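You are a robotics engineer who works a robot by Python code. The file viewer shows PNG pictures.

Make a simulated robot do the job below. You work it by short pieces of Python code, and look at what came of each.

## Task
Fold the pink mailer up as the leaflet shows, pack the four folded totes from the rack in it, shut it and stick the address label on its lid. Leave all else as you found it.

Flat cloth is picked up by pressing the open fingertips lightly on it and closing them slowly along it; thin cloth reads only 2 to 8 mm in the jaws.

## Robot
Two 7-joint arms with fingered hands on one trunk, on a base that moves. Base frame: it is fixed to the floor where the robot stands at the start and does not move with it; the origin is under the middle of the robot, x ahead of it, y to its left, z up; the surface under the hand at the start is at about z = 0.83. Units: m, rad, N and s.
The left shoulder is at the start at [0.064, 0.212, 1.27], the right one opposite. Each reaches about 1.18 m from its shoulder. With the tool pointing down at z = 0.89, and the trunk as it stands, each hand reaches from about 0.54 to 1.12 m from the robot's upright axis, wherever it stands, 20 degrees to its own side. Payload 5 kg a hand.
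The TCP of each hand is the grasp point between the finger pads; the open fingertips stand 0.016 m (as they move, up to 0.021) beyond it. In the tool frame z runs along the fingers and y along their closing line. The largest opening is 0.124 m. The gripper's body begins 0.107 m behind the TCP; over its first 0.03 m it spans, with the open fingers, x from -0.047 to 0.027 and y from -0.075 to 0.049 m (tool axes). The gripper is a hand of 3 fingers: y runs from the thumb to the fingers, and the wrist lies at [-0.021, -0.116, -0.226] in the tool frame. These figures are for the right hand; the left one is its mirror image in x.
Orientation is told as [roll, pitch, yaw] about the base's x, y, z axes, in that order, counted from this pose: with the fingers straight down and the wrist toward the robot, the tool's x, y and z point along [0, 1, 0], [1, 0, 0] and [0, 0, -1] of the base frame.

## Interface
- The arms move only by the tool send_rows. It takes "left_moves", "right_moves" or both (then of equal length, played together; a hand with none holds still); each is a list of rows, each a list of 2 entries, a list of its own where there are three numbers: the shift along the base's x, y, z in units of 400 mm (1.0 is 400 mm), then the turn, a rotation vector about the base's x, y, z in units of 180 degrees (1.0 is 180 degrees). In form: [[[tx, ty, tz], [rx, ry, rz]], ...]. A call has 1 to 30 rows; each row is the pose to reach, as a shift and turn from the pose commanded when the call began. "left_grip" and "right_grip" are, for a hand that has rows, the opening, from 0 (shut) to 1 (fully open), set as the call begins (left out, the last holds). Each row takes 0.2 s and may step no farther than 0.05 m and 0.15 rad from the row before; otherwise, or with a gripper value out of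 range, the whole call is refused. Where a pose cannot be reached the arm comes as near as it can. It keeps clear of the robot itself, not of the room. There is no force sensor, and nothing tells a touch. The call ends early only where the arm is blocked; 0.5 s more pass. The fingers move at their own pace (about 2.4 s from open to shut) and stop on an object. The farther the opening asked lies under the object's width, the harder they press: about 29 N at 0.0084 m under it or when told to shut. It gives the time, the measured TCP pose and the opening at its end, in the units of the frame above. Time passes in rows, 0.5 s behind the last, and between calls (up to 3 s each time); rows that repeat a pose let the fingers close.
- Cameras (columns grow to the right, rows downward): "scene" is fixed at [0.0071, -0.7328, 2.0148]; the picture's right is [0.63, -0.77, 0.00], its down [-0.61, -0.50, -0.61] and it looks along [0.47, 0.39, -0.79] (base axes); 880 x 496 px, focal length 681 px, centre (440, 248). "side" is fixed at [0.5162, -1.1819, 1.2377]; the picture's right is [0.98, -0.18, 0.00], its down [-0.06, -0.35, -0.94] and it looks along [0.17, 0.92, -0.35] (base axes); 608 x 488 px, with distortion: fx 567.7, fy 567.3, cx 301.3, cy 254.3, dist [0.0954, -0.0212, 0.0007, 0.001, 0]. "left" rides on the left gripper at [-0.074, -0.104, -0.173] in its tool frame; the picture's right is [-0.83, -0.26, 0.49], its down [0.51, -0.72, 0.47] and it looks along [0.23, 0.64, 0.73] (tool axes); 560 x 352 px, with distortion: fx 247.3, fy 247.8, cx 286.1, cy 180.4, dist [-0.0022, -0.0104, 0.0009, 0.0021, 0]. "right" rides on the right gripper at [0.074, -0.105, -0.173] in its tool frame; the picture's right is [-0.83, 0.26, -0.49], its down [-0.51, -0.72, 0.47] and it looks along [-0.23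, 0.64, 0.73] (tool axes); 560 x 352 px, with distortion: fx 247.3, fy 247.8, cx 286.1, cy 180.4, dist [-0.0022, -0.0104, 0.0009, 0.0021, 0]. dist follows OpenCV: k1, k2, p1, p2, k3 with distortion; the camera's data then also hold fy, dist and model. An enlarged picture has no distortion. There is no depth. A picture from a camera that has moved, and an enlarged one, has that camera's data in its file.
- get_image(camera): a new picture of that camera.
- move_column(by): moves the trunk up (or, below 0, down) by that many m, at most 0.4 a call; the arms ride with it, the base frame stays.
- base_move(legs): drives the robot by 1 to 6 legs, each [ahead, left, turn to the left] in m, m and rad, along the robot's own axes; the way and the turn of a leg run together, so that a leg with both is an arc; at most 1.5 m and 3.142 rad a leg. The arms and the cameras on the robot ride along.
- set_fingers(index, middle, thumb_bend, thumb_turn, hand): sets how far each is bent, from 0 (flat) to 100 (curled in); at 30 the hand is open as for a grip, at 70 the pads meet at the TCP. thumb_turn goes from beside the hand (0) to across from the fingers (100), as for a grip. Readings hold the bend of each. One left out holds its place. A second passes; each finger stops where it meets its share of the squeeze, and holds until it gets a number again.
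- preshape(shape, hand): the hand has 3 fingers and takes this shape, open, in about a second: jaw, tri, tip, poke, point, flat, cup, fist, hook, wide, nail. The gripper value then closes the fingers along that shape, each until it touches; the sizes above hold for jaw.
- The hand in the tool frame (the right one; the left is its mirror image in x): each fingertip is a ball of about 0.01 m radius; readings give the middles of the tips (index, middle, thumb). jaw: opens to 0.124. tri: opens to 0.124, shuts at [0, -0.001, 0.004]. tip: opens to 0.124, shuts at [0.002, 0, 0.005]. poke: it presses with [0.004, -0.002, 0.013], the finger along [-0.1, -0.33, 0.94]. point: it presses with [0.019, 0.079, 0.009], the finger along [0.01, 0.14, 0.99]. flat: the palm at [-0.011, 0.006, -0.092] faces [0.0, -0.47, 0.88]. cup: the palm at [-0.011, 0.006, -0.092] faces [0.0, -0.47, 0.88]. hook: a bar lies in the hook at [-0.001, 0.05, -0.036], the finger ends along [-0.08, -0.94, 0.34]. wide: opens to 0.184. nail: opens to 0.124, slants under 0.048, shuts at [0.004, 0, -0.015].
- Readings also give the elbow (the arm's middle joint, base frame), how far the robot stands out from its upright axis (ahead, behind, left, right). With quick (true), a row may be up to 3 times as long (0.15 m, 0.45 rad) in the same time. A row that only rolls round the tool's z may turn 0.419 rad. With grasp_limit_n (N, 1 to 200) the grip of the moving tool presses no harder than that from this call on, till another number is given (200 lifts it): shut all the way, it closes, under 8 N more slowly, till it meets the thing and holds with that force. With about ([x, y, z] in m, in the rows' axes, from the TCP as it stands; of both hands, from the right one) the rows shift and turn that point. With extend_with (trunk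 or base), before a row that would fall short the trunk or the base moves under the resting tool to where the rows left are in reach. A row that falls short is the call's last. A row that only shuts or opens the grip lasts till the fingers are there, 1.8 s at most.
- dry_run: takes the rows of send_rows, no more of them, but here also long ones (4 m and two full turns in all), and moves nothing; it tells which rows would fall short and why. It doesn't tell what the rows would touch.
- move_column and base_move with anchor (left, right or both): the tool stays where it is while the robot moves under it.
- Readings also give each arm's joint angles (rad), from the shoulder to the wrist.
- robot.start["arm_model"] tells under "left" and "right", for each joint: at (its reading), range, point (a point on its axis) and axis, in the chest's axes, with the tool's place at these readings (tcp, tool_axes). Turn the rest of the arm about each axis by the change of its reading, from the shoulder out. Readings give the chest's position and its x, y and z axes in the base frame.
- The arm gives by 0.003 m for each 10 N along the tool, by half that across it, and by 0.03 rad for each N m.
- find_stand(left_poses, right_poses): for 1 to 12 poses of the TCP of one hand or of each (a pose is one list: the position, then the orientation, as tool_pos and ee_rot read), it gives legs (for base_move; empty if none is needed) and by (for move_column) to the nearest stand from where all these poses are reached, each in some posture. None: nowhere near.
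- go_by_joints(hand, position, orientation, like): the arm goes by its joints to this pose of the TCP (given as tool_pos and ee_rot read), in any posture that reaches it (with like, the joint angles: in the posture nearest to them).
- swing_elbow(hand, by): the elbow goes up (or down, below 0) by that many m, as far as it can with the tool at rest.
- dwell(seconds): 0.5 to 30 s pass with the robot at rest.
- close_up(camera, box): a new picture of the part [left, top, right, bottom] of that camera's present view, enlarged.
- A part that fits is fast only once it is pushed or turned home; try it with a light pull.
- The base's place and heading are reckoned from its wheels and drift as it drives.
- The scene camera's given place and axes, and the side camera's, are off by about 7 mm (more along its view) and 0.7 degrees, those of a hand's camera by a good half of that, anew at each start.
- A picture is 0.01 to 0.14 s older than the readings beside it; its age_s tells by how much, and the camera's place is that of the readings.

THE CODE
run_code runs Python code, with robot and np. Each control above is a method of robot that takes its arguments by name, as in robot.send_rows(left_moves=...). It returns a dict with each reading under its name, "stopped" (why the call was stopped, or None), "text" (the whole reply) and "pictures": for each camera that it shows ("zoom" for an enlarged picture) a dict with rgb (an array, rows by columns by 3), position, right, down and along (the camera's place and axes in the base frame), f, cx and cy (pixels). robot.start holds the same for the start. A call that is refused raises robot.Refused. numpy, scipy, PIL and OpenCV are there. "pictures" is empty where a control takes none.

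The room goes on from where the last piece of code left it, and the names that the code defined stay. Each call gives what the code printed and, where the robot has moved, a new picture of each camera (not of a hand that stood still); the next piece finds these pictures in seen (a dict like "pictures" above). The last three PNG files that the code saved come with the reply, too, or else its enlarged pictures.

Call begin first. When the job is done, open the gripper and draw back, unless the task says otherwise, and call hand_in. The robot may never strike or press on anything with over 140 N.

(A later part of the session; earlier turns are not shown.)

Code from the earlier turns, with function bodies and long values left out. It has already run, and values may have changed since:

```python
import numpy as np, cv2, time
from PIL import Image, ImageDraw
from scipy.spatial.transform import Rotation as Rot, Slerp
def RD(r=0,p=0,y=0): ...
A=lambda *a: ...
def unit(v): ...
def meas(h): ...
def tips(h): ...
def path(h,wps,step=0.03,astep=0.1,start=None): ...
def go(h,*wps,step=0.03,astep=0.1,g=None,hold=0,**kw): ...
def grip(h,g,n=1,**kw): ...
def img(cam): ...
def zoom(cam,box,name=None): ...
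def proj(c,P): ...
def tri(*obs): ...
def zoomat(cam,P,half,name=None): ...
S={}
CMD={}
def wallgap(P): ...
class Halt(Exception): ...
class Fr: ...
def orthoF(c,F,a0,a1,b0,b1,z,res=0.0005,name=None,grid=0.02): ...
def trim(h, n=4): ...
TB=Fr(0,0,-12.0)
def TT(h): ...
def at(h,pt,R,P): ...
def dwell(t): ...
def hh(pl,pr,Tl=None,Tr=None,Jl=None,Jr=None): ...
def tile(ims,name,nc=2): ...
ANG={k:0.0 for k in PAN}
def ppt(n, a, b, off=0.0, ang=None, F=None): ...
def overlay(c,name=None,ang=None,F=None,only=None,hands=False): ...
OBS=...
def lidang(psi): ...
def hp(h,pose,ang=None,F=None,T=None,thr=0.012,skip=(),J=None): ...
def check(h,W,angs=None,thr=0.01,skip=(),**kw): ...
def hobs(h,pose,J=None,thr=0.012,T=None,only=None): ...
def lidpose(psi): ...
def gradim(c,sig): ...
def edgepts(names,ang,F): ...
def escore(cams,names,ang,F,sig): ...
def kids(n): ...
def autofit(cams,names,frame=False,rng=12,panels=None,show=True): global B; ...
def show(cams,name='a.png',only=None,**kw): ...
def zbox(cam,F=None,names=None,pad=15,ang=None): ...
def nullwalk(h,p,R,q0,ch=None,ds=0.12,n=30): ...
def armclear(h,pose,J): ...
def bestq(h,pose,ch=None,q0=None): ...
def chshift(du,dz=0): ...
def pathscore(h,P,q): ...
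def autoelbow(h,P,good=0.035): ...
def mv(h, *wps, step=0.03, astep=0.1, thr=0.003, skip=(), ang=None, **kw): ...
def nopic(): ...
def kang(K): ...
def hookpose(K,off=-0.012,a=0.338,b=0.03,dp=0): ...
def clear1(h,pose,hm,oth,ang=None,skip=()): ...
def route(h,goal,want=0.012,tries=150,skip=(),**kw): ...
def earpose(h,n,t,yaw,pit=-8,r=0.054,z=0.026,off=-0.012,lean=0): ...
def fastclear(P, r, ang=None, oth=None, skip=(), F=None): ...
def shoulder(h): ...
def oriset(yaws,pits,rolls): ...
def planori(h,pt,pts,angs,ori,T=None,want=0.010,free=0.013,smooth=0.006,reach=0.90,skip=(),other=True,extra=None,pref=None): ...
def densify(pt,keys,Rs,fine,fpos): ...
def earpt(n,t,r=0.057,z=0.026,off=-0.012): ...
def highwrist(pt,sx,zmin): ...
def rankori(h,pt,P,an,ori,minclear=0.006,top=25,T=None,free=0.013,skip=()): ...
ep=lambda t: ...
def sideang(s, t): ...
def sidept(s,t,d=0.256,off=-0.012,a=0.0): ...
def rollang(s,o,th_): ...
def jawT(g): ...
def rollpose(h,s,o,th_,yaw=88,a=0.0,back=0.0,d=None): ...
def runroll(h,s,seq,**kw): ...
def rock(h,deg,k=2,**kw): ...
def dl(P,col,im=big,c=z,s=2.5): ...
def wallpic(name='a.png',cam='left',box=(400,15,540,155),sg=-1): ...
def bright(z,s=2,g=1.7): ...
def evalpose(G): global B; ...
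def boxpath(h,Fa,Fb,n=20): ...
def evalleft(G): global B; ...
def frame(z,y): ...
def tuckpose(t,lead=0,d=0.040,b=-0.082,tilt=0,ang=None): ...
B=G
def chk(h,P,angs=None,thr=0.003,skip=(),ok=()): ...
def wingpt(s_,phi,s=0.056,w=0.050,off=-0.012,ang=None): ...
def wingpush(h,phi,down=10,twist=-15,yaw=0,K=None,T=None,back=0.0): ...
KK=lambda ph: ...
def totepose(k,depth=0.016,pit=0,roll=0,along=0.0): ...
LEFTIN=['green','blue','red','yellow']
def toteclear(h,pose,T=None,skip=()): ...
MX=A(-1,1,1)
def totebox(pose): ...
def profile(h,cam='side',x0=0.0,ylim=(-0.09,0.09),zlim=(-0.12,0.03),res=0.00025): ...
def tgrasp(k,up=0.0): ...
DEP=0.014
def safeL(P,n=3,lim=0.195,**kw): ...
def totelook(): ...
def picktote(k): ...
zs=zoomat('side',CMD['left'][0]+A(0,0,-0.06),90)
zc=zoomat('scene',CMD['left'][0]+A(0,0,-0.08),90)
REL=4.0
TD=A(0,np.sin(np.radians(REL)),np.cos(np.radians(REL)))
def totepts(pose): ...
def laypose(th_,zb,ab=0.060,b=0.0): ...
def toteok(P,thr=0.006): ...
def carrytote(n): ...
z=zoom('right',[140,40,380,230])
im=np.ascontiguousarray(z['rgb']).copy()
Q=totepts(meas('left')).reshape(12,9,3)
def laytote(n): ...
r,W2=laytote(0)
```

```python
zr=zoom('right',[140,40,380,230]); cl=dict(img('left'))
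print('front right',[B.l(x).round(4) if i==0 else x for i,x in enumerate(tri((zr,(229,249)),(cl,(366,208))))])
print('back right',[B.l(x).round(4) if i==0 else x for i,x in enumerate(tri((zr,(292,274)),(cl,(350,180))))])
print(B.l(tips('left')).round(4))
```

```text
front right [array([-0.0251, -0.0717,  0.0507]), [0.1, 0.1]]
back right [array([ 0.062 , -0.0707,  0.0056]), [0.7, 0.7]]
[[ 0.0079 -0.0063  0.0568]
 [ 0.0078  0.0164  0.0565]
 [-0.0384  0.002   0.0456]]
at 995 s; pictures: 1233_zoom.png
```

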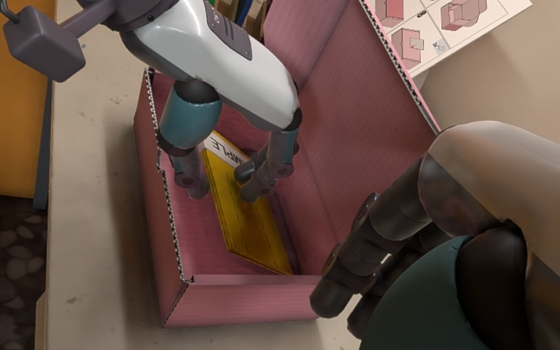

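```python
tht=TT('left')[2]
safeL(path('left',[at('left',tht,B.RD(0,-6,0),B.w(-0.042,0,0.042)),at('left',tht,B.RD(0,-3,0),B.w(-0.047,0,0.042))],0.004,0.06),n=8)
zr=zoom('right',[140,40,380,230]); Image.fromarray(zr['rgb']).save('a.png'); print(hp('left',CMD['left']))
```

```text
[]
at 996 s; pictures: scene, left, side, a.png
```

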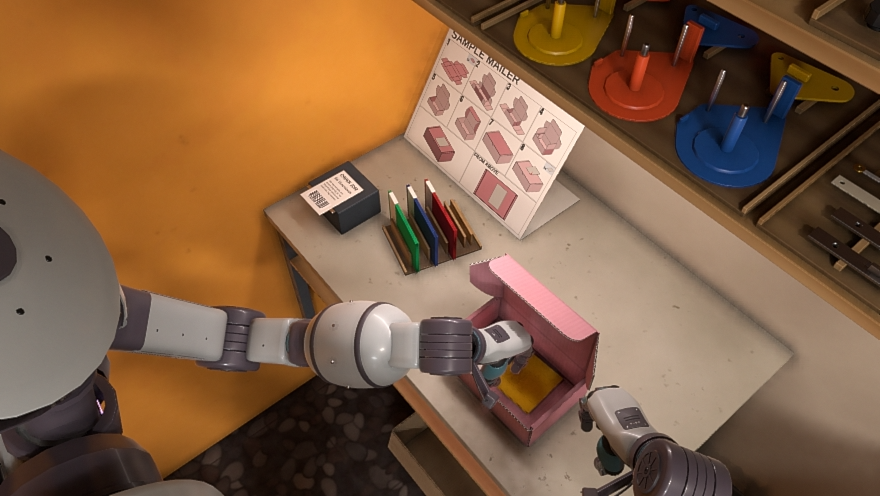

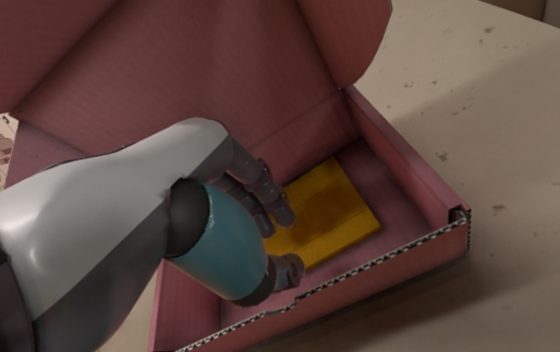

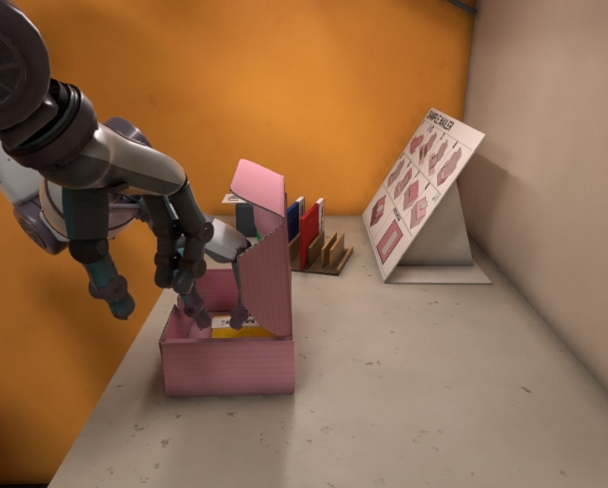

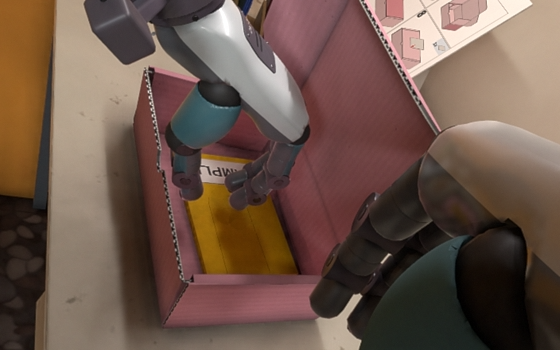

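```python
def leavebox():
    tht=TT('left')[2]
    W=[at('left',tht,B.RD(0,-10,0),B.w(-0.045,0,0.095)),at('left',tht,B.RD(0,-16,0),B.w(-0.085,0.03,0.135))]
    safeL(chk('left',path('left',W,0.02),thr=0.002),n=4)
def torack(k):
    g=tgrasp(k,0.05); R=Rot.from_rotvec(Rot.from_matrix(g[1]@CMD['left'][1].T).as_rotvec()*0.5).as_matrix()@CMD['left'][1]
    safeL(chk('left',path('left',[(TB.w(0.60,-0.12,0.17),R),g],0.03),thr=0.008),lg=0.15,grasp_limit_n=200); trim('left',2); go('left',tgrasp(k,0.03))
    print('gap',S['left_finger_gap'],'wall',round(wallgap(S['left_elbow']),3))
def carrytote(n,ab=0.056):
    Rl=B.RD(0,-34,0); zb=0.003+0.008*n+0.004+0.003
    wps=[(TB.w(0.62,-0.06,0.215),Rot.from_rotvec(Rot.from_matrix(Rl@CMD['left'][1].T).as_rotvec()*0.6).as_matrix()@CMD['left'][1]),(B.w(-0.075,0.12,0.185),Rl),(B.w(-0.06,0.0,0.165),Rl),laypose(38,zb+0.03,ab-0.008)]
    P=toteok(chk('left',path('left',wps,0.028),thr=0.008)); safeL(P)
    P=toteok(chk('left',path('left',[laypose(40,zb,ab)],0.008),thr=0.005)); safeL(P,n=6); print('gap',S['left_finger_gap'])
leavebox(); r0=zoom('right',[140,40,380,230])['rgb']
torack('red'); totelook()
```

```text
trim left [ 1.   2.1 -0.7] [-0.02 -0.1  -0.09]
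gap 0.0195 wall 0.231
at 1010 s; pictures: scene, left, side, a.png
```

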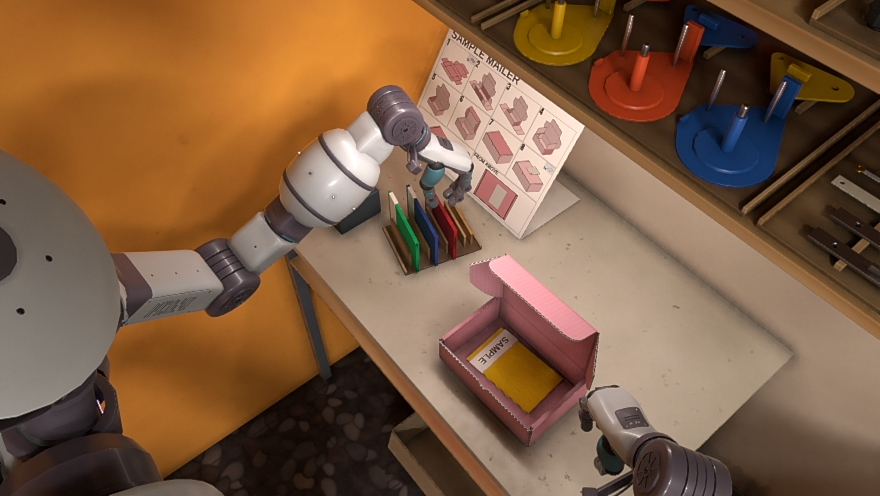

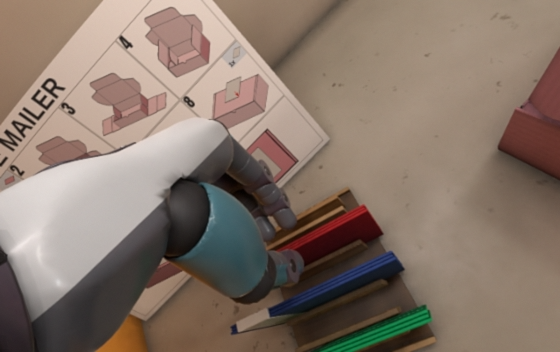

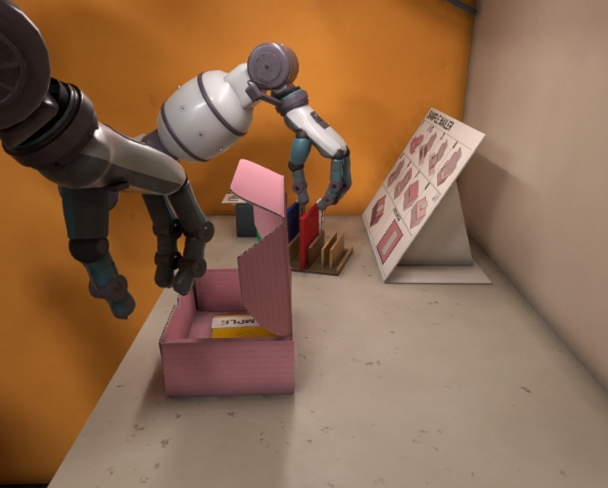

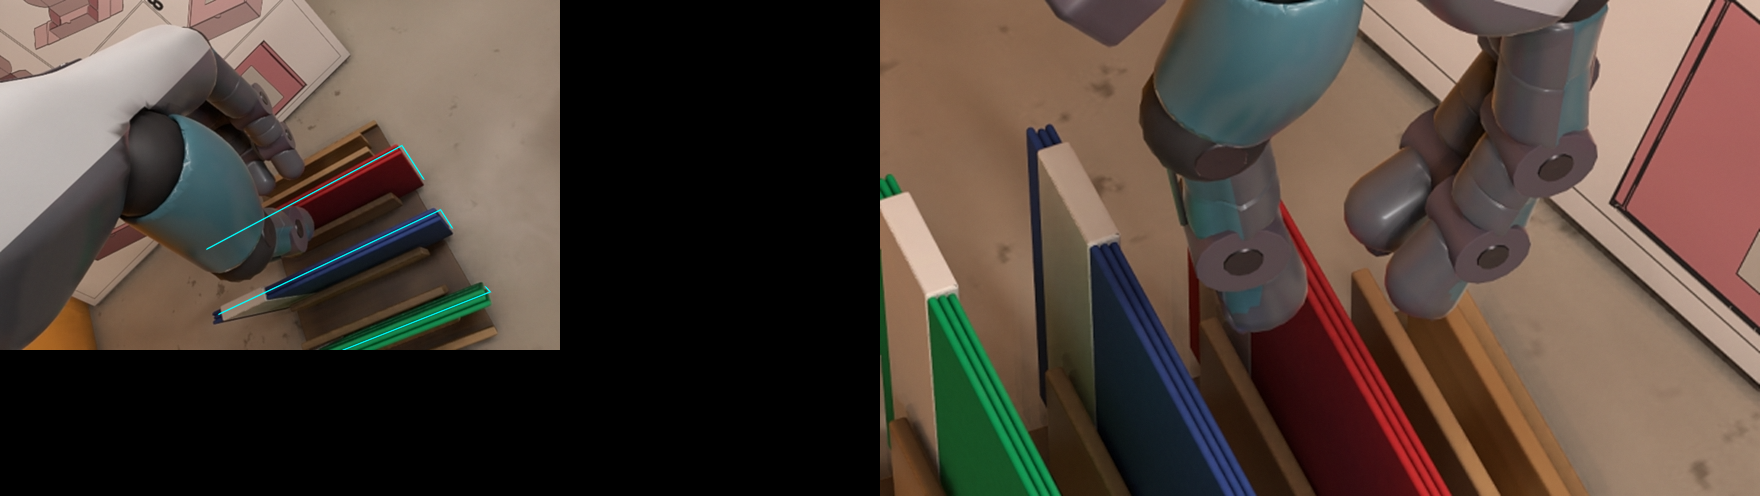

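```python
def laytote(n):
    go('left',CMD['left'][0]+A(0,0,-0.002)); grip('left',0.2,n=3)
    tht=TT('left')[2]; z0=0.008*n
    W=[at('left',tht,B.RD(0,-26,0),B.w(-0.024,0,0.052+z0)),at('left',tht,B.RD(0,-14,0),B.w(-0.038,0,0.044+z0)),at('left',tht,B.RD(0,-3,0),B.w(-0.049,0,0.044+z0)),at('left',tht,B.RD(0,-2,0),B.w(-0.052,0,0.048+z0))]
    safeL(path('left',W,0.005,0.06),n=8); return zoom('right',[140,40,380,230])['rgb']
picktote('red'); carrytote(1); r1=zoom('right',[140,40,380,230])['rgb']; r2=laytote(1); tile([r1,r2],'a.png')
```

```text
red err [-0.3 -1.6  0.3] gap 0.0062 [[-0.0081, 0.0113, 0.0039], [0.0162, 0.0107, 0.0047], [0.0005, -0.0141, 0.0027]]
gap 0.0062 wall 0.22695600000000005
gap 0.0062
at 1030 s; pictures: scene, left, side, a.png
```

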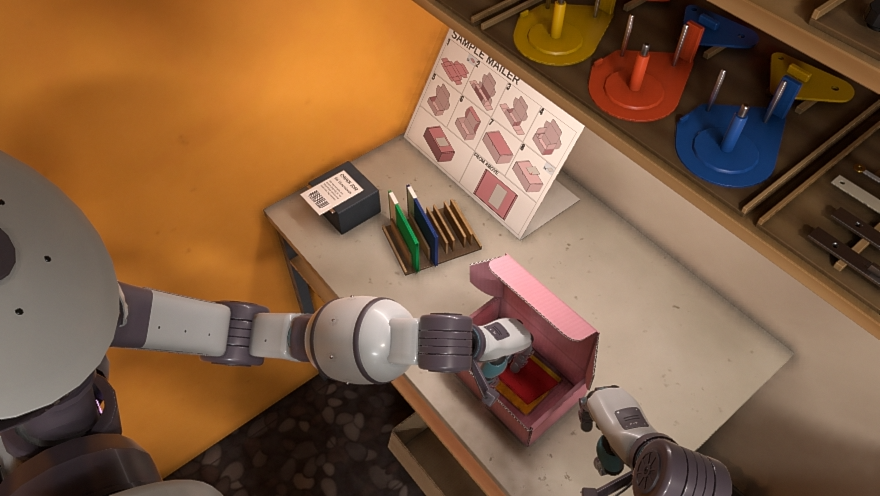

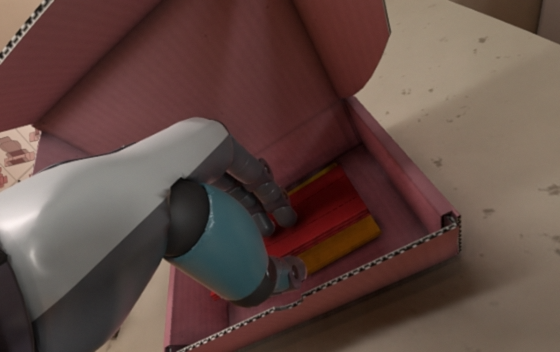

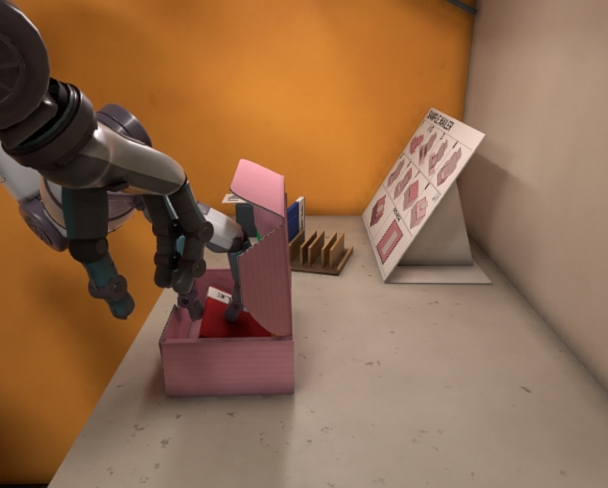

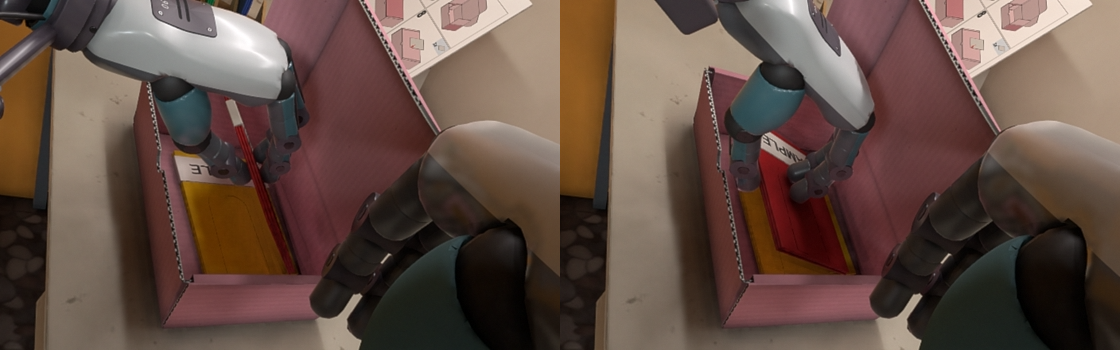

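```python
zr=zoom('right',[140,40,380,230]); cl=dict(img('left'))
print('front right',[B.l(x).round(4) if i==0 else x for i,x in enumerate(tri((zr,(216,248)),(cl,(367,213))))])
print('back right',[B.l(x).round(4) if i==0 else x for i,x in enumerate(tri((zr,(289,273)),(cl,(338,166))))])
print(B.l(tips('left')).round(4)); z=zoom('right',[190,85,280,150]); Image.fromarray(bright(z,1.5,1.8)).save('a.png')
```

```text
front right [array([-0.0384, -0.0735,  0.0546]), [0.4, 0.4]]
back right [array([ 0.0571, -0.0706,  0.0084]), [0.2, 0.2]]
[[-0.0049 -0.0099  0.0588]
 [-0.002   0.0145  0.0583]
 [-0.051  -0.0011  0.0568]]
at 1030 s; pictures: a.png
```

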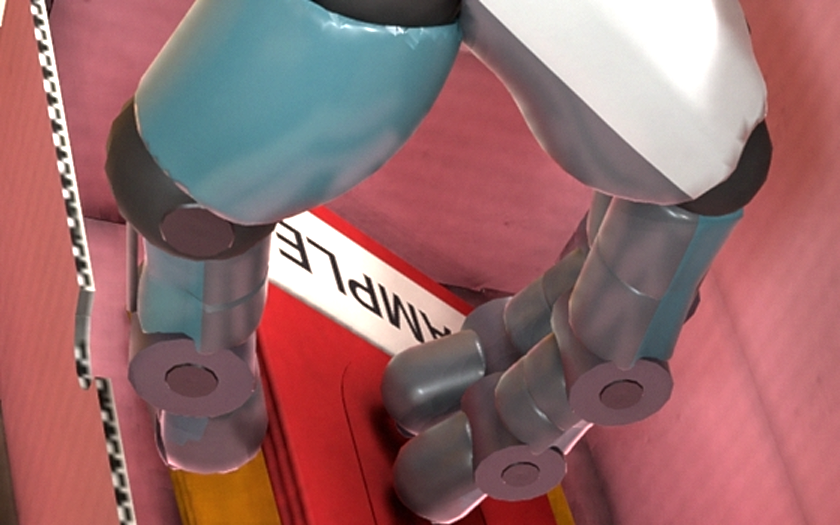

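```python
def shed(n):
    tht=TT('left')[2]; z0=0.008*n
    safeL(path('left',[at('left',tht,B.RD(0,-2,0),B.w(-0.054,0,0.066+z0)),at('left',tht,B.RD(0,-4,0),B.w(-0.058,0,0.085+z0))],0.005,0.06),n=8); return zoom('right',[140,40,380,230])['rgb']
Image.fromarray(shed(1)).save('a.png')
```

```text
at 1033 s; pictures: scene, left, side, a.png
```

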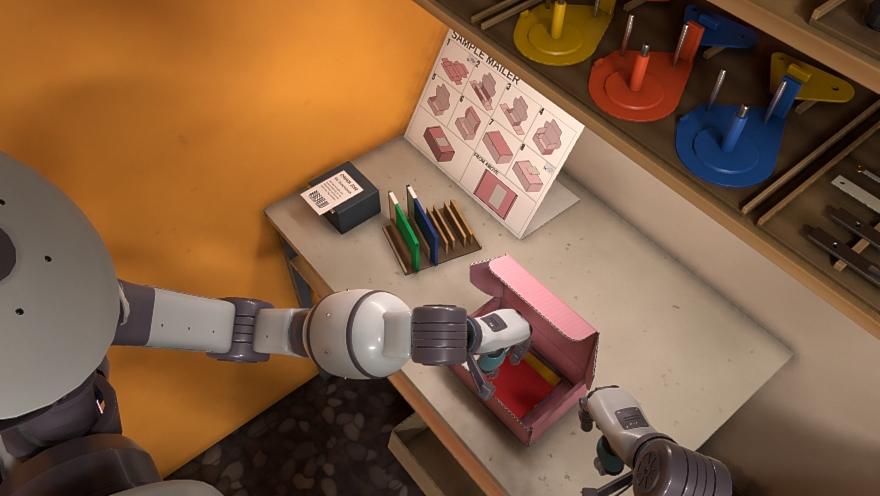

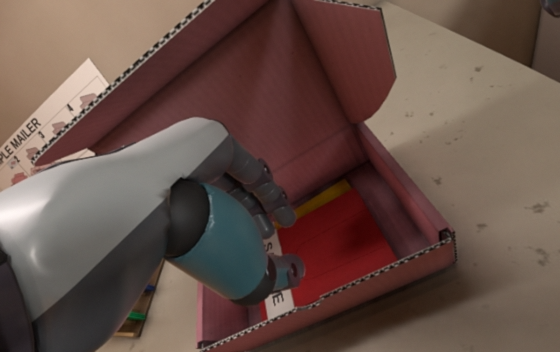

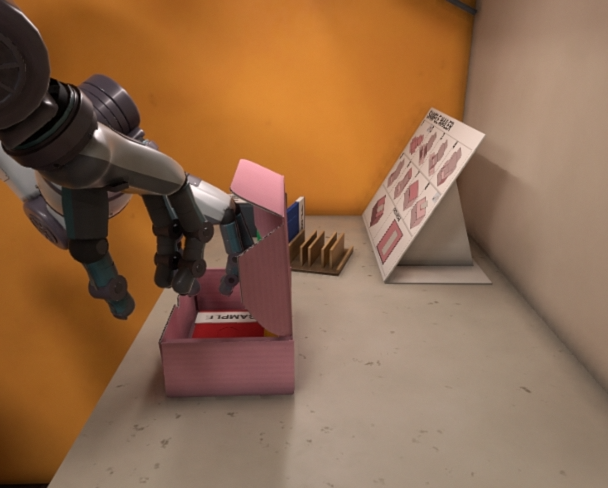

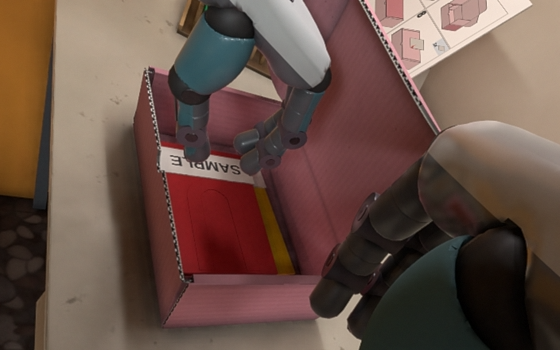

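```python
zs=zbox('scene',names=['base','F','oR','oL']); zr=zoom('right',[140,40,380,230]); cl=zoom('left',[180,130,480,352])
tile([orthoF(c,B,-0.09,0.09,-0.125,0.125,0.019,res=0.0004) for c in(zs,zr,cl)],'a.png',3)
```

```text
at 1033 s; pictures: a.png
```

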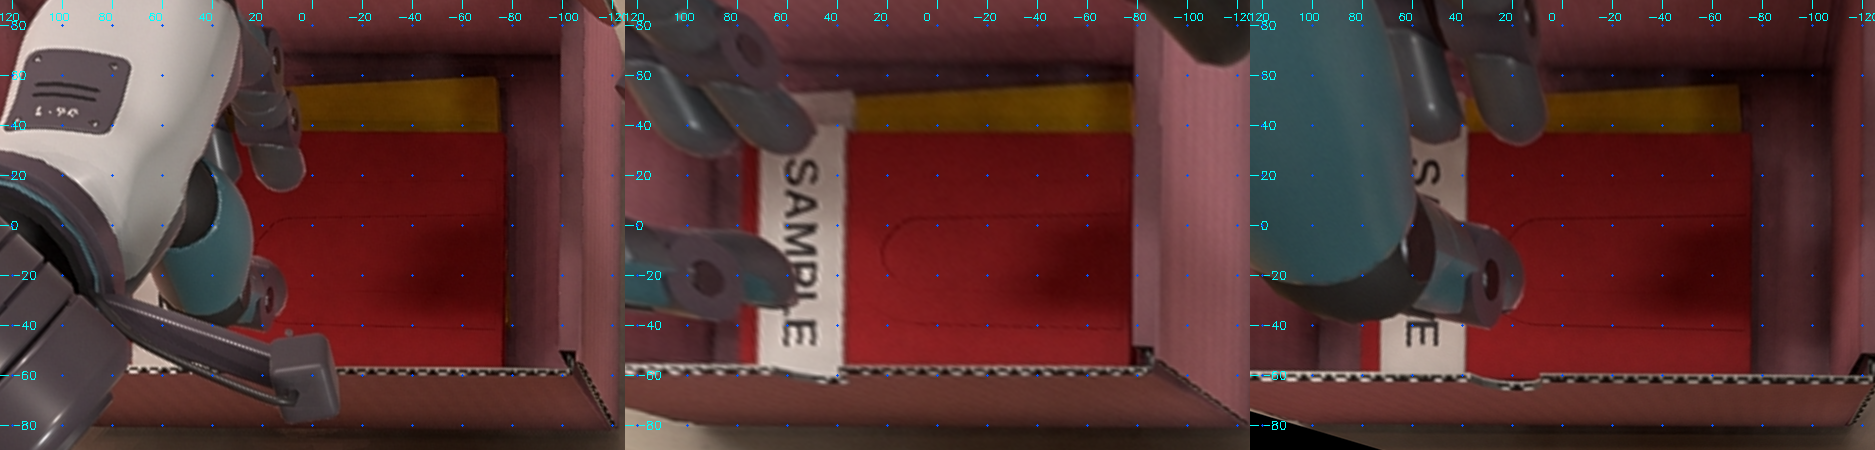

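```python
leavebox(); torack('blue'); picktote('blue')
def carrytote(zb,ab=0.062):
    Rl=B.RD(0,-34,0)
    wps=[(TB.w(0.61,-0.06,0.215),Rot.from_rotvec(Rot.from_matrix(Rl@CMD['left'][1].T).as_rotvec()*0.6).as_matrix()@CMD['left'][1]),(B.w(-0.075,0.12,0.185),Rl),(B.w(-0.06,0.0,0.165),Rl),laypose(42,zb+0.03,ab-0.008)]
    P=toteok(chk('left',path('left',wps,0.028),thr=0.008)); safeL(P)
    P=toteok(chk('left',path('left',[laypose(46,zb,ab)],0.008),thr=0.005),0.004); safeL(P,n=6); print('gap',S['left_finger_gap'])
carrytote(0.011+0.006,0.060); Image.fromarray(zoom('right',[140,40,380,230])['rgb']).save('a.png')
```

```text
trim left [-0.3 -2.2  1.3] [-0.17 -0.34  0.32]
gap 0.0201 wall 0.208
blue err [ 0.6  1.3 -0.6] gap 0.0055 [[-0.0088, 0.0101, 0.0046], [0.0156, 0.0105, 0.0045], [-0.0002, -0.0147, 0.0029]]
gap 0.0055 wall 0.20488640000000002
gap 0.0062
at 1062 s; pictures: scene, left, side, a.png
```

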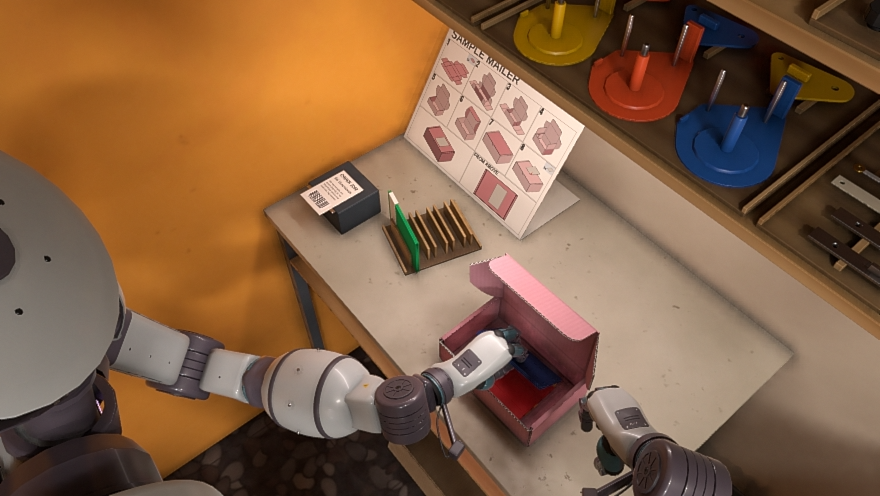

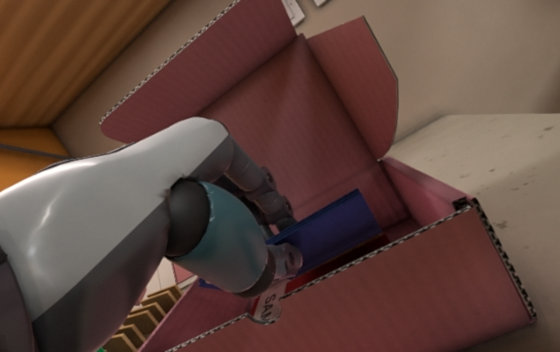

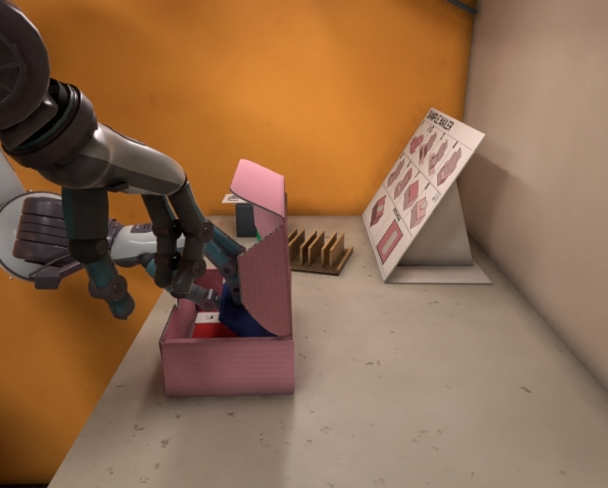

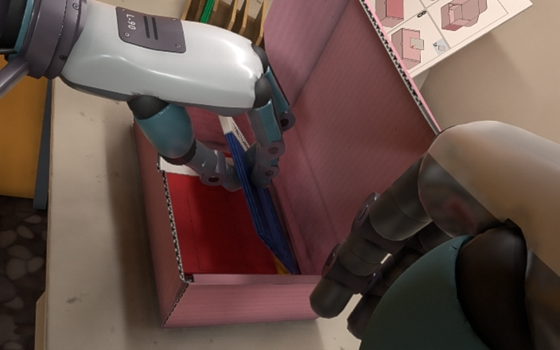

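```python
def droptote():
    go('left',CMD['left'][0]+A(0,0,-0.0015)); grip('left',0.13,n=2)
    p,R=CMD['left']; d=R@TD
    P=chk('left',path('left',[(p-d*0.055+A(0,0,0.004),R)],0.02),thr=0.003); safeL(P,n=6); dwell(0.5)
    zs=zbox('scene',names=['base','F','oR','oL']); zr=zoom('right',[140,40,380,230])
    return zs,zr
zs,zr=droptote(); tile([zr['rgb'],orthoF(zr,B,-0.09,0.09,-0.125,0.125,0.027,res=0.0005),orthoF(zs,B,-0.09,0.09,-0.125,0.125,0.027,res=0.0005)],'a.png',3)
```

```text
at 1065 s; pictures: scene, left, side, a.png
```

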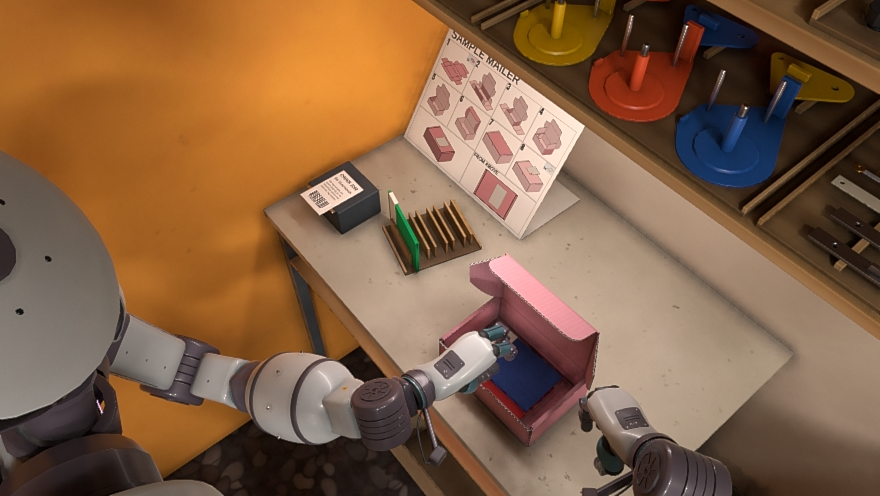

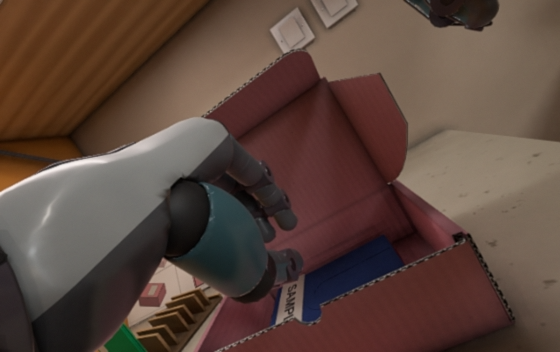

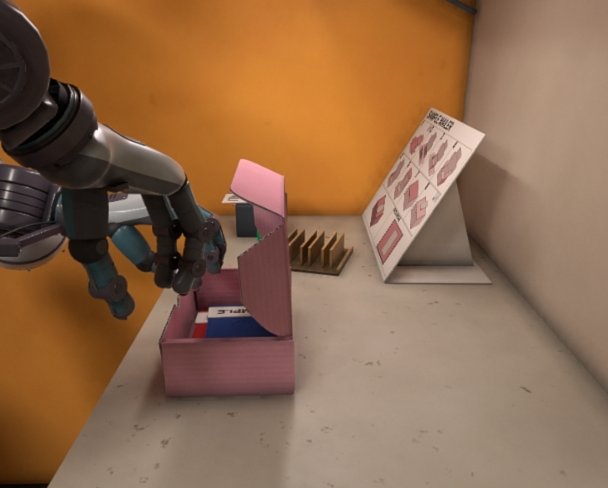

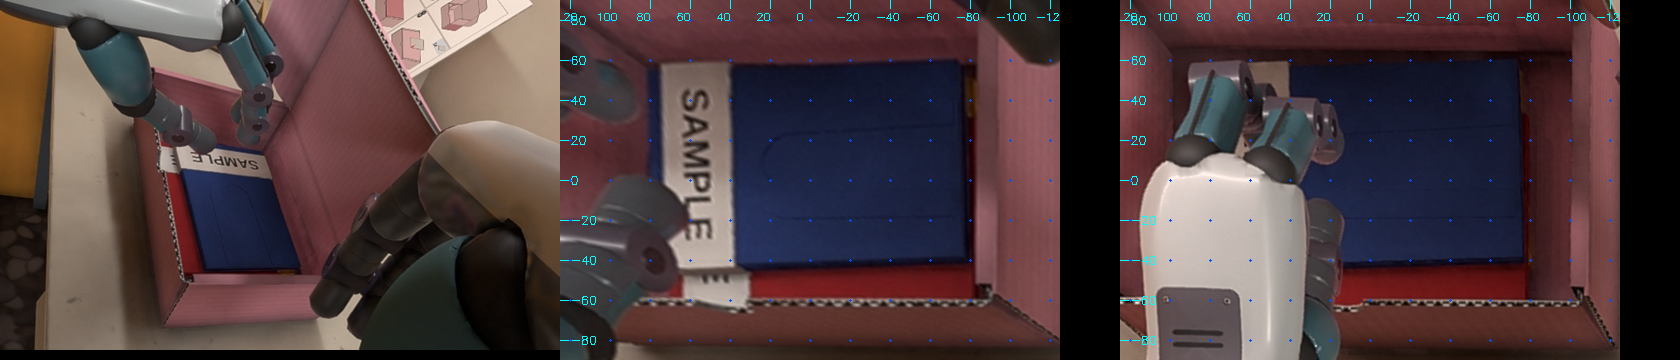

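```python
safeL(chk('left',path('left',[(B.w(-0.075,0.04,0.15),B.RD(0,-25,0))],0.025),thr=0.003))
torack('green'); picktote('green'); carrytote(0.027+0.0065,0.056)
r1=zoom('right',[140,40,380,230])['rgb']
zs,zr=droptote(); tile([r1,zr['rgb'],orthoF(zr,B,-0.09,0.09,-0.125,0.125,0.035,res=0.0005),orthoF(zs,B,-0.09,0.09,-0.125,0.125,0.035,res=0.0005)],'a.png',2)
```

```text
trim left [ 0.9 -0.  -0.5] [ 0.08  0.21 -0.33]
gap 0.0195 wall 0.207
green err [-0.5 -0.3  0.5] gap 0.0046 [[-0.0083, 0.0097, 0.0046], [0.0155, 0.0103, 0.0049], [0.0001, -0.0153, 0.0031]]
gap 0.0047 wall 0.16909200000000002
gap 0.0054
at 1095 s; pictures: scene, left, side, a.png
```

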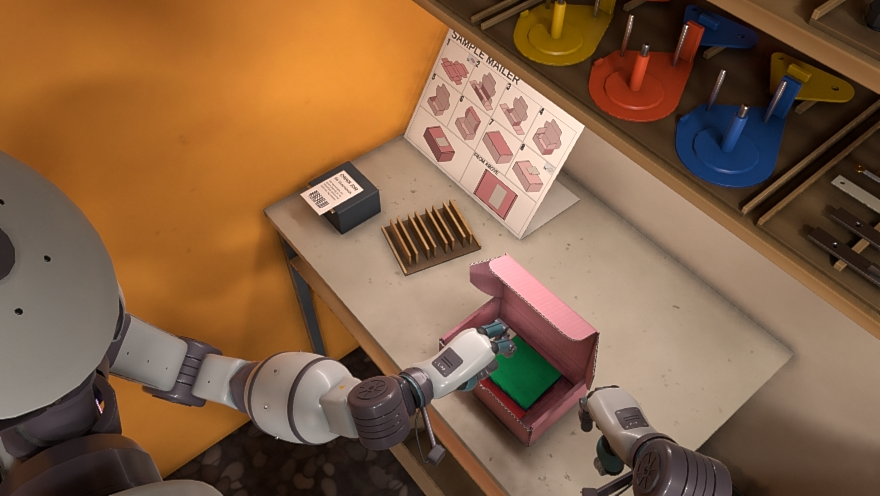

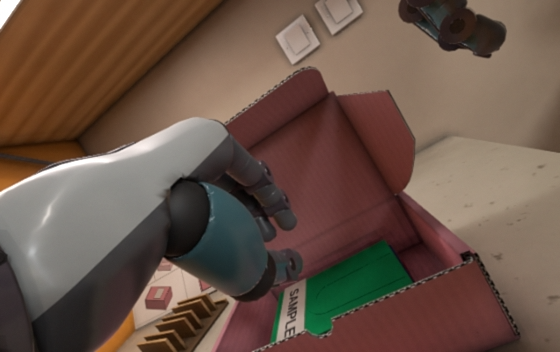

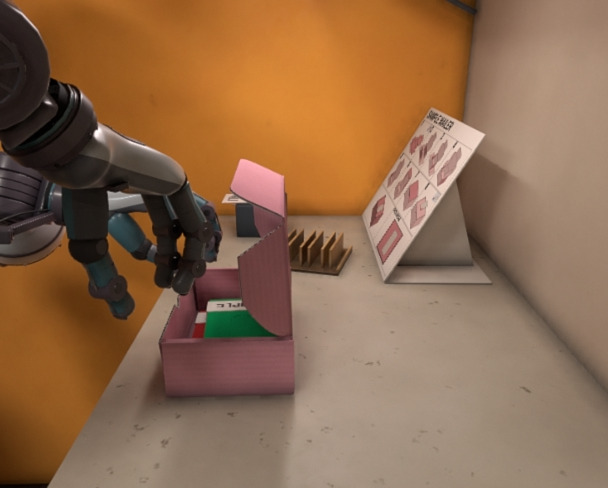

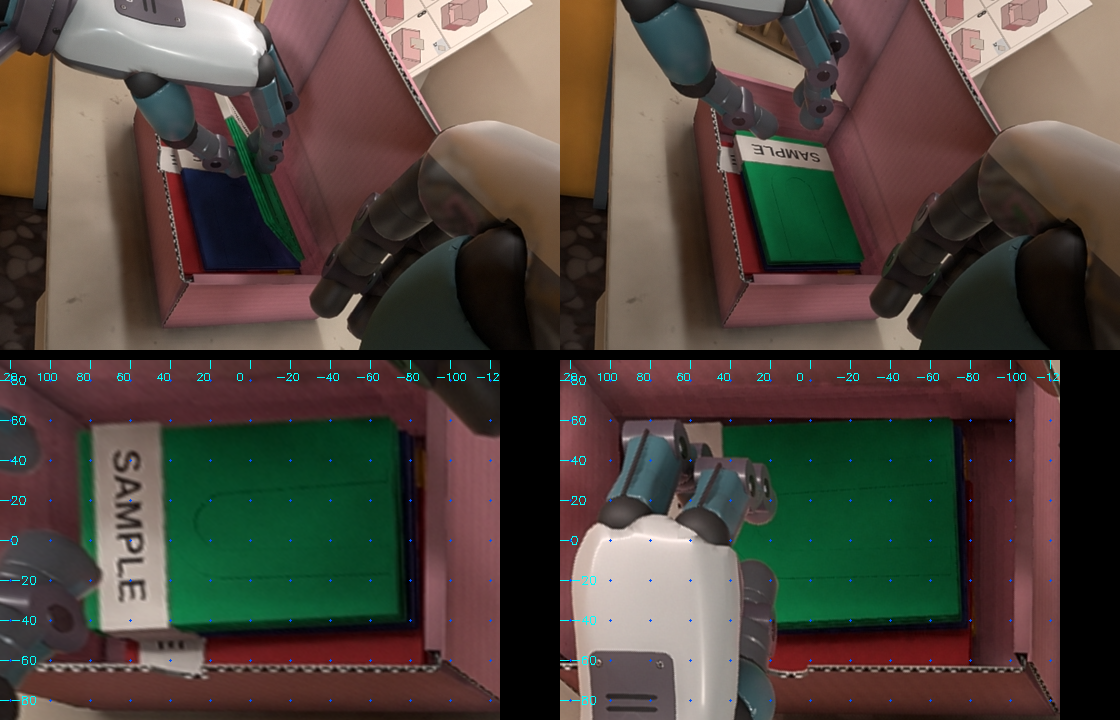

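```python
OBS['rack']=((0.60,-0.075,0),(0.86,0.13,0.062))
VIEWL=(B.w(-0.04,0.21,0.17),B.RD(0,-5,-60))
safeL(chk('left',path('left',[(B.w(-0.08,0.05,0.16),B.RD(0,-20,-15)),VIEWL],0.025),thr=0.004))
def fitall(cams,names,panels=None,starts=((0,0),(2,-2),(-2,2),(3,-3))):
    global B
    B0=B; A0=dict(ANG); best=None; pn=panels or ['F','K','oL','oR','lid','tuck','wL','wR']
    import io,contextlib
    for da,dF in starts:
        o=B0.w(da/1000,0,0); B=Fr(o[0],o[1],B0.deg); ANG.update(A0); ANG['F']=A0['F']+dF*0.8; ANG['K']=A0['K']-dF*0.8; ANG['lid']=A0['lid']+dF*0.4
        with contextlib.redirect_stdout(io.StringIO()): autofit(cams,names,frame=True,rng=0,panels=pn)
        sc=escore(cams,pn,ANG,B,1.5)
        print(round(sc,1),{n:round(float(ANG[n]),1) for n in names},B)
        if best is None or sc>best[0]: best=(sc,B,dict(ANG))
    B=best[1]; ANG.update(best[2])
cams=[zbox('scene'),zbox('right'),zbox('left'),zbox('side')]
ANG.update(F=88,K=87,lid=6.5)
fitall(cams,['F','K','lid','tuck','wL','wR'])
tile([overlay(c,only=['F','K','oL','oR','lid','tuck','wL','wR']) for c in cams],'a.png')
```

```text
1386.2 {'F': 90.0, 'K': 87.0, 'lid': 6.5, 'tuck': 61.0, 'wL': 54.1, 'wR': 56.5} Fr(0.5640,-0.4585,-9.00)
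1430.5 {'F': 86.4, 'K': 88.6, 'lid': 5.7, 'tuck': 59.5, 'wL': 53.6, 'wR': 53.0} Fr(0.5664,-0.4593,-9.00)
1334.7 {'F': 91.1, 'K': 85.4, 'lid': 7.3, 'tuck': 62.0, 'wL': 53.1, 'wR': 56.5} Fr(0.5605,-0.4582,-8.75)
1457.0 {'F': 86.6, 'K': 89.4, 'lid': 4.3, 'tuck': 60.0, 'wL': 52.6, 'wR': 52.5} Fr(0.5659,-0.4595,-9.00)
at 1106 s; pictures: scene, left, side, a.png
```

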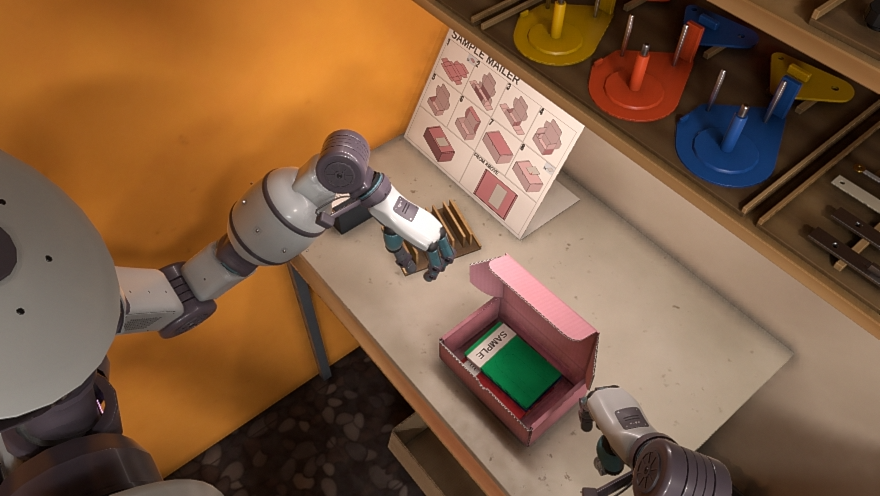

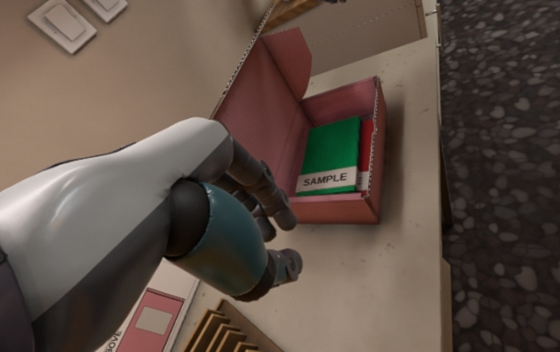

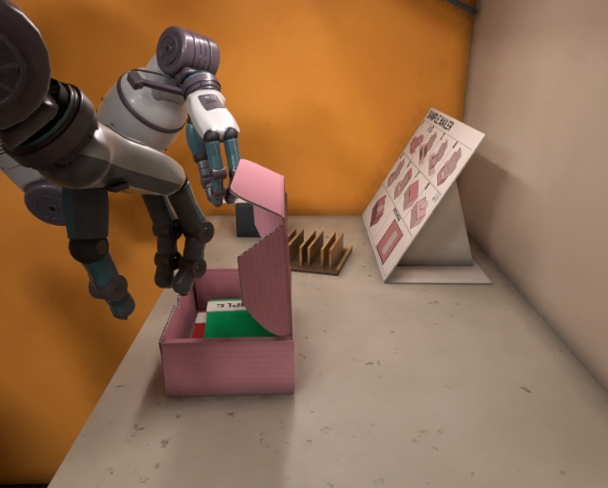

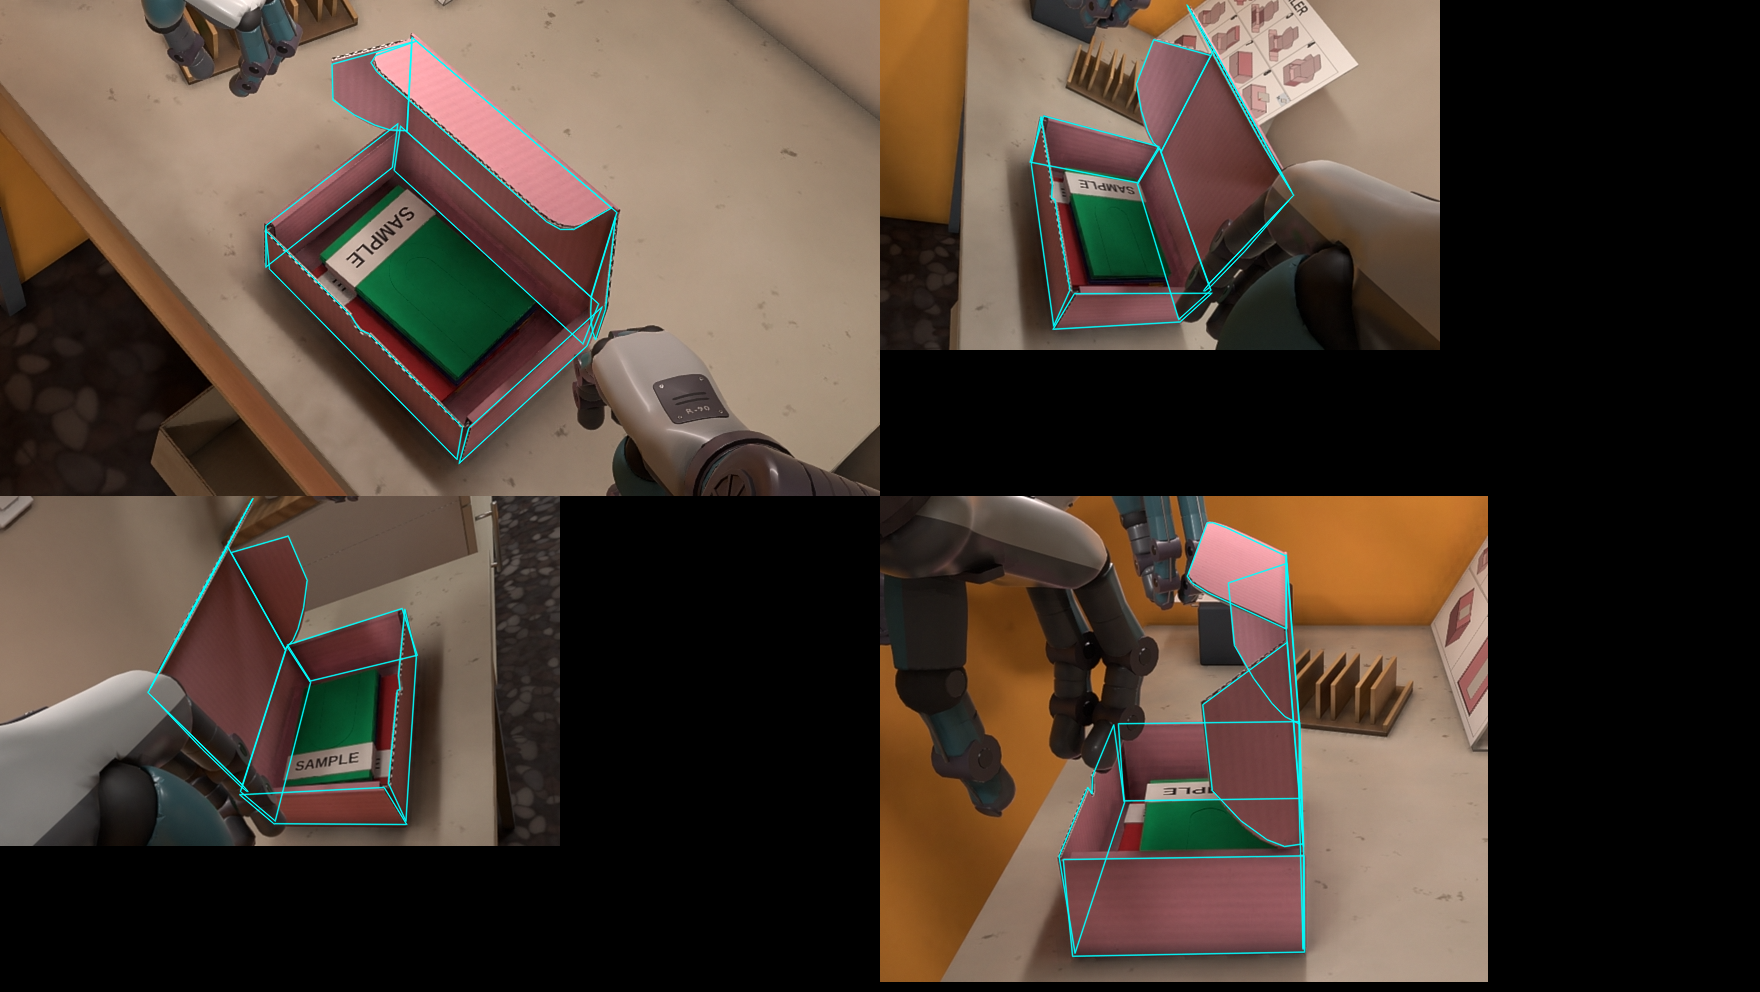

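```python
zs=zoomat('side',B.w(-0.04,0.03,0.03),55); Image.fromarray(orthoF(zs,B,-0.09,0.0,-0.02,0.11,0.019,res=0.0002,grid=0.01)).save('a.png')
def lidf(lam,K=90.0):
    an={'K':K,'lid':lam+90-K}; o=ppt('lid',0.149,0,0,an); sx=unit(ppt('lid',0.249,0,0,an)-o); wx=unit(ppt('lid',0.149,0,0.1,an)-o)
    return an,o,sx,wx,B.R@A(0,1,0)
def cornerpose(h,lam,phi,T,s=0.105,w=0.040,K=90.0,clr=0.002,pit=0,rol=0,thoff=0.0125):
    s_='L' if h=='left' else 'R'; sg=1 if h=='left' else -1; an,o,sx,wx,bx=lidf(lam,K); an['w'+s_]=phi
    Pt=ppt('w'+s_,0.149+s,sg*(0.106+w),-thoff,an)
    Rl=np.array([-wx,bx,sx]).T     # lid frame: like B when the lid is upright
    best=None
    for y in np.arange(0,80,0.25):
        R=Rl@RD(sg*rol,pit,-sg*y); p=Pt-R@T[2]; d=min(-((p+R@T[i]-o)@wx) for i in(0,1))-0.012
        if d<=clr: best=(p,R); break
    return best,an,y
Tj=jawT(0.37)
for h in('left','right'):
    T=Tj*(MX if h=='left' else 1)
    for lam,phi in((4,53),(4,90),(25,90),(55,90)):
        po,an,y=cornerpose(h,lam,phi,T); b=bestq(h,po); print(h,lam,phi,y,np.round(b[1:4],2),[x for x in hp(h,po,an,T=T,thr=0.008)],hobs(h,po,T=T,thr=0.03),B.l(po[0]+T@po[1].T)[0].round(3))
print([hh(cornerpose('left',l,90,Tj*MX)[0],cornerpose('right',l,90,Tj)[0],Tj*MX,Tj) for l in(4,55)])
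```

```text
left 4 53 48.5 [0.47 0.09 0.25] [('lid', 'index3', 1.9), ('lid', 'index2', 7.8), ('wL', 'thumb2', -1.7), ('wL', 'thumb3', 0.1)] [] [0.083 0.085 0.179]
left 4 90 30.0 [0.45 0.11 0.25] [('lid', 'index3', 1.9), ('tuck', 'thumb1', -3.1), ('tuck', 'thumb2', 1.9), ('wL', 'thumb2', -1.5), ('wL', 'thumb3', 0.2)] [] [0.083 0.078 0.179]
left 25 90 30.0 [0.33 0.17 0.23] [('lid', 'index3', 1.9), ('tuck', 'thumb1', -3.1), ('tuck', 'thumb2', 1.9), ('wL', 'thumb2', -1.5), ('wL', 'thumb3', 0.2)] [] [0.045 0.078 0.174]
left 55 90 30.0 [0.33 0.15 0.24] [('lid', 'index3', 1.9), ('tuck', 'thumb1', -3.1), ('tuck', 'thumb2', 1.9), ('wL', 'thumb2', -1.5), ('wL', 'thumb3', 0.2)] [] [-0.001  0.078  0.145]
right 4 53 48.5 [0.77 0.08 1.12] [('lid', 'index3', 1.9), ('lid', 'index2', 7.8), ('wR', 'thumb2', -1.7), ('wR', 'thumb3', 0.1)] [] [ 0.083 -0.085  0.179]
right 4 90 30.0 [0.65 0.1  1.09] [('lid', 'index3', 1.9), ('tuck', 'thumb1', -3.1), ('tuck', 'thumb2', 1.9), ('wR', 'thumb2', -1.5), ('wR', 'thumb3', 0.2)] [] [ 0.083 -0.078  0.179]
right 25 90 30.0 [0.41 0.17 0.83] [('lid', 'index3', 1.9), ('tuck', 'thumb1', -3.1), ('tuck', 'thumb2', 1.9), ('wR', 'thumb2', -1.5), ('wR', 'thumb3', 0.2)] [] [ 0.045 -0.078  0.174]
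right 55 90 30.0 [0.38 0.15 1.21] [('lid', 'index3', 1.9), ('tuck', 'thumb1', -3.1), ('tuck', 'thumb2', 1.9), ('wR', 'thumb2', -1.5), ('wR', 'thumb3', 0.2)] [] [-0.001 -0.078  0.145]
[(108.1, 'index1', 'index1'), (108.1, 'index1', 'index1')]
at 1106 s; pictures: a.png
```

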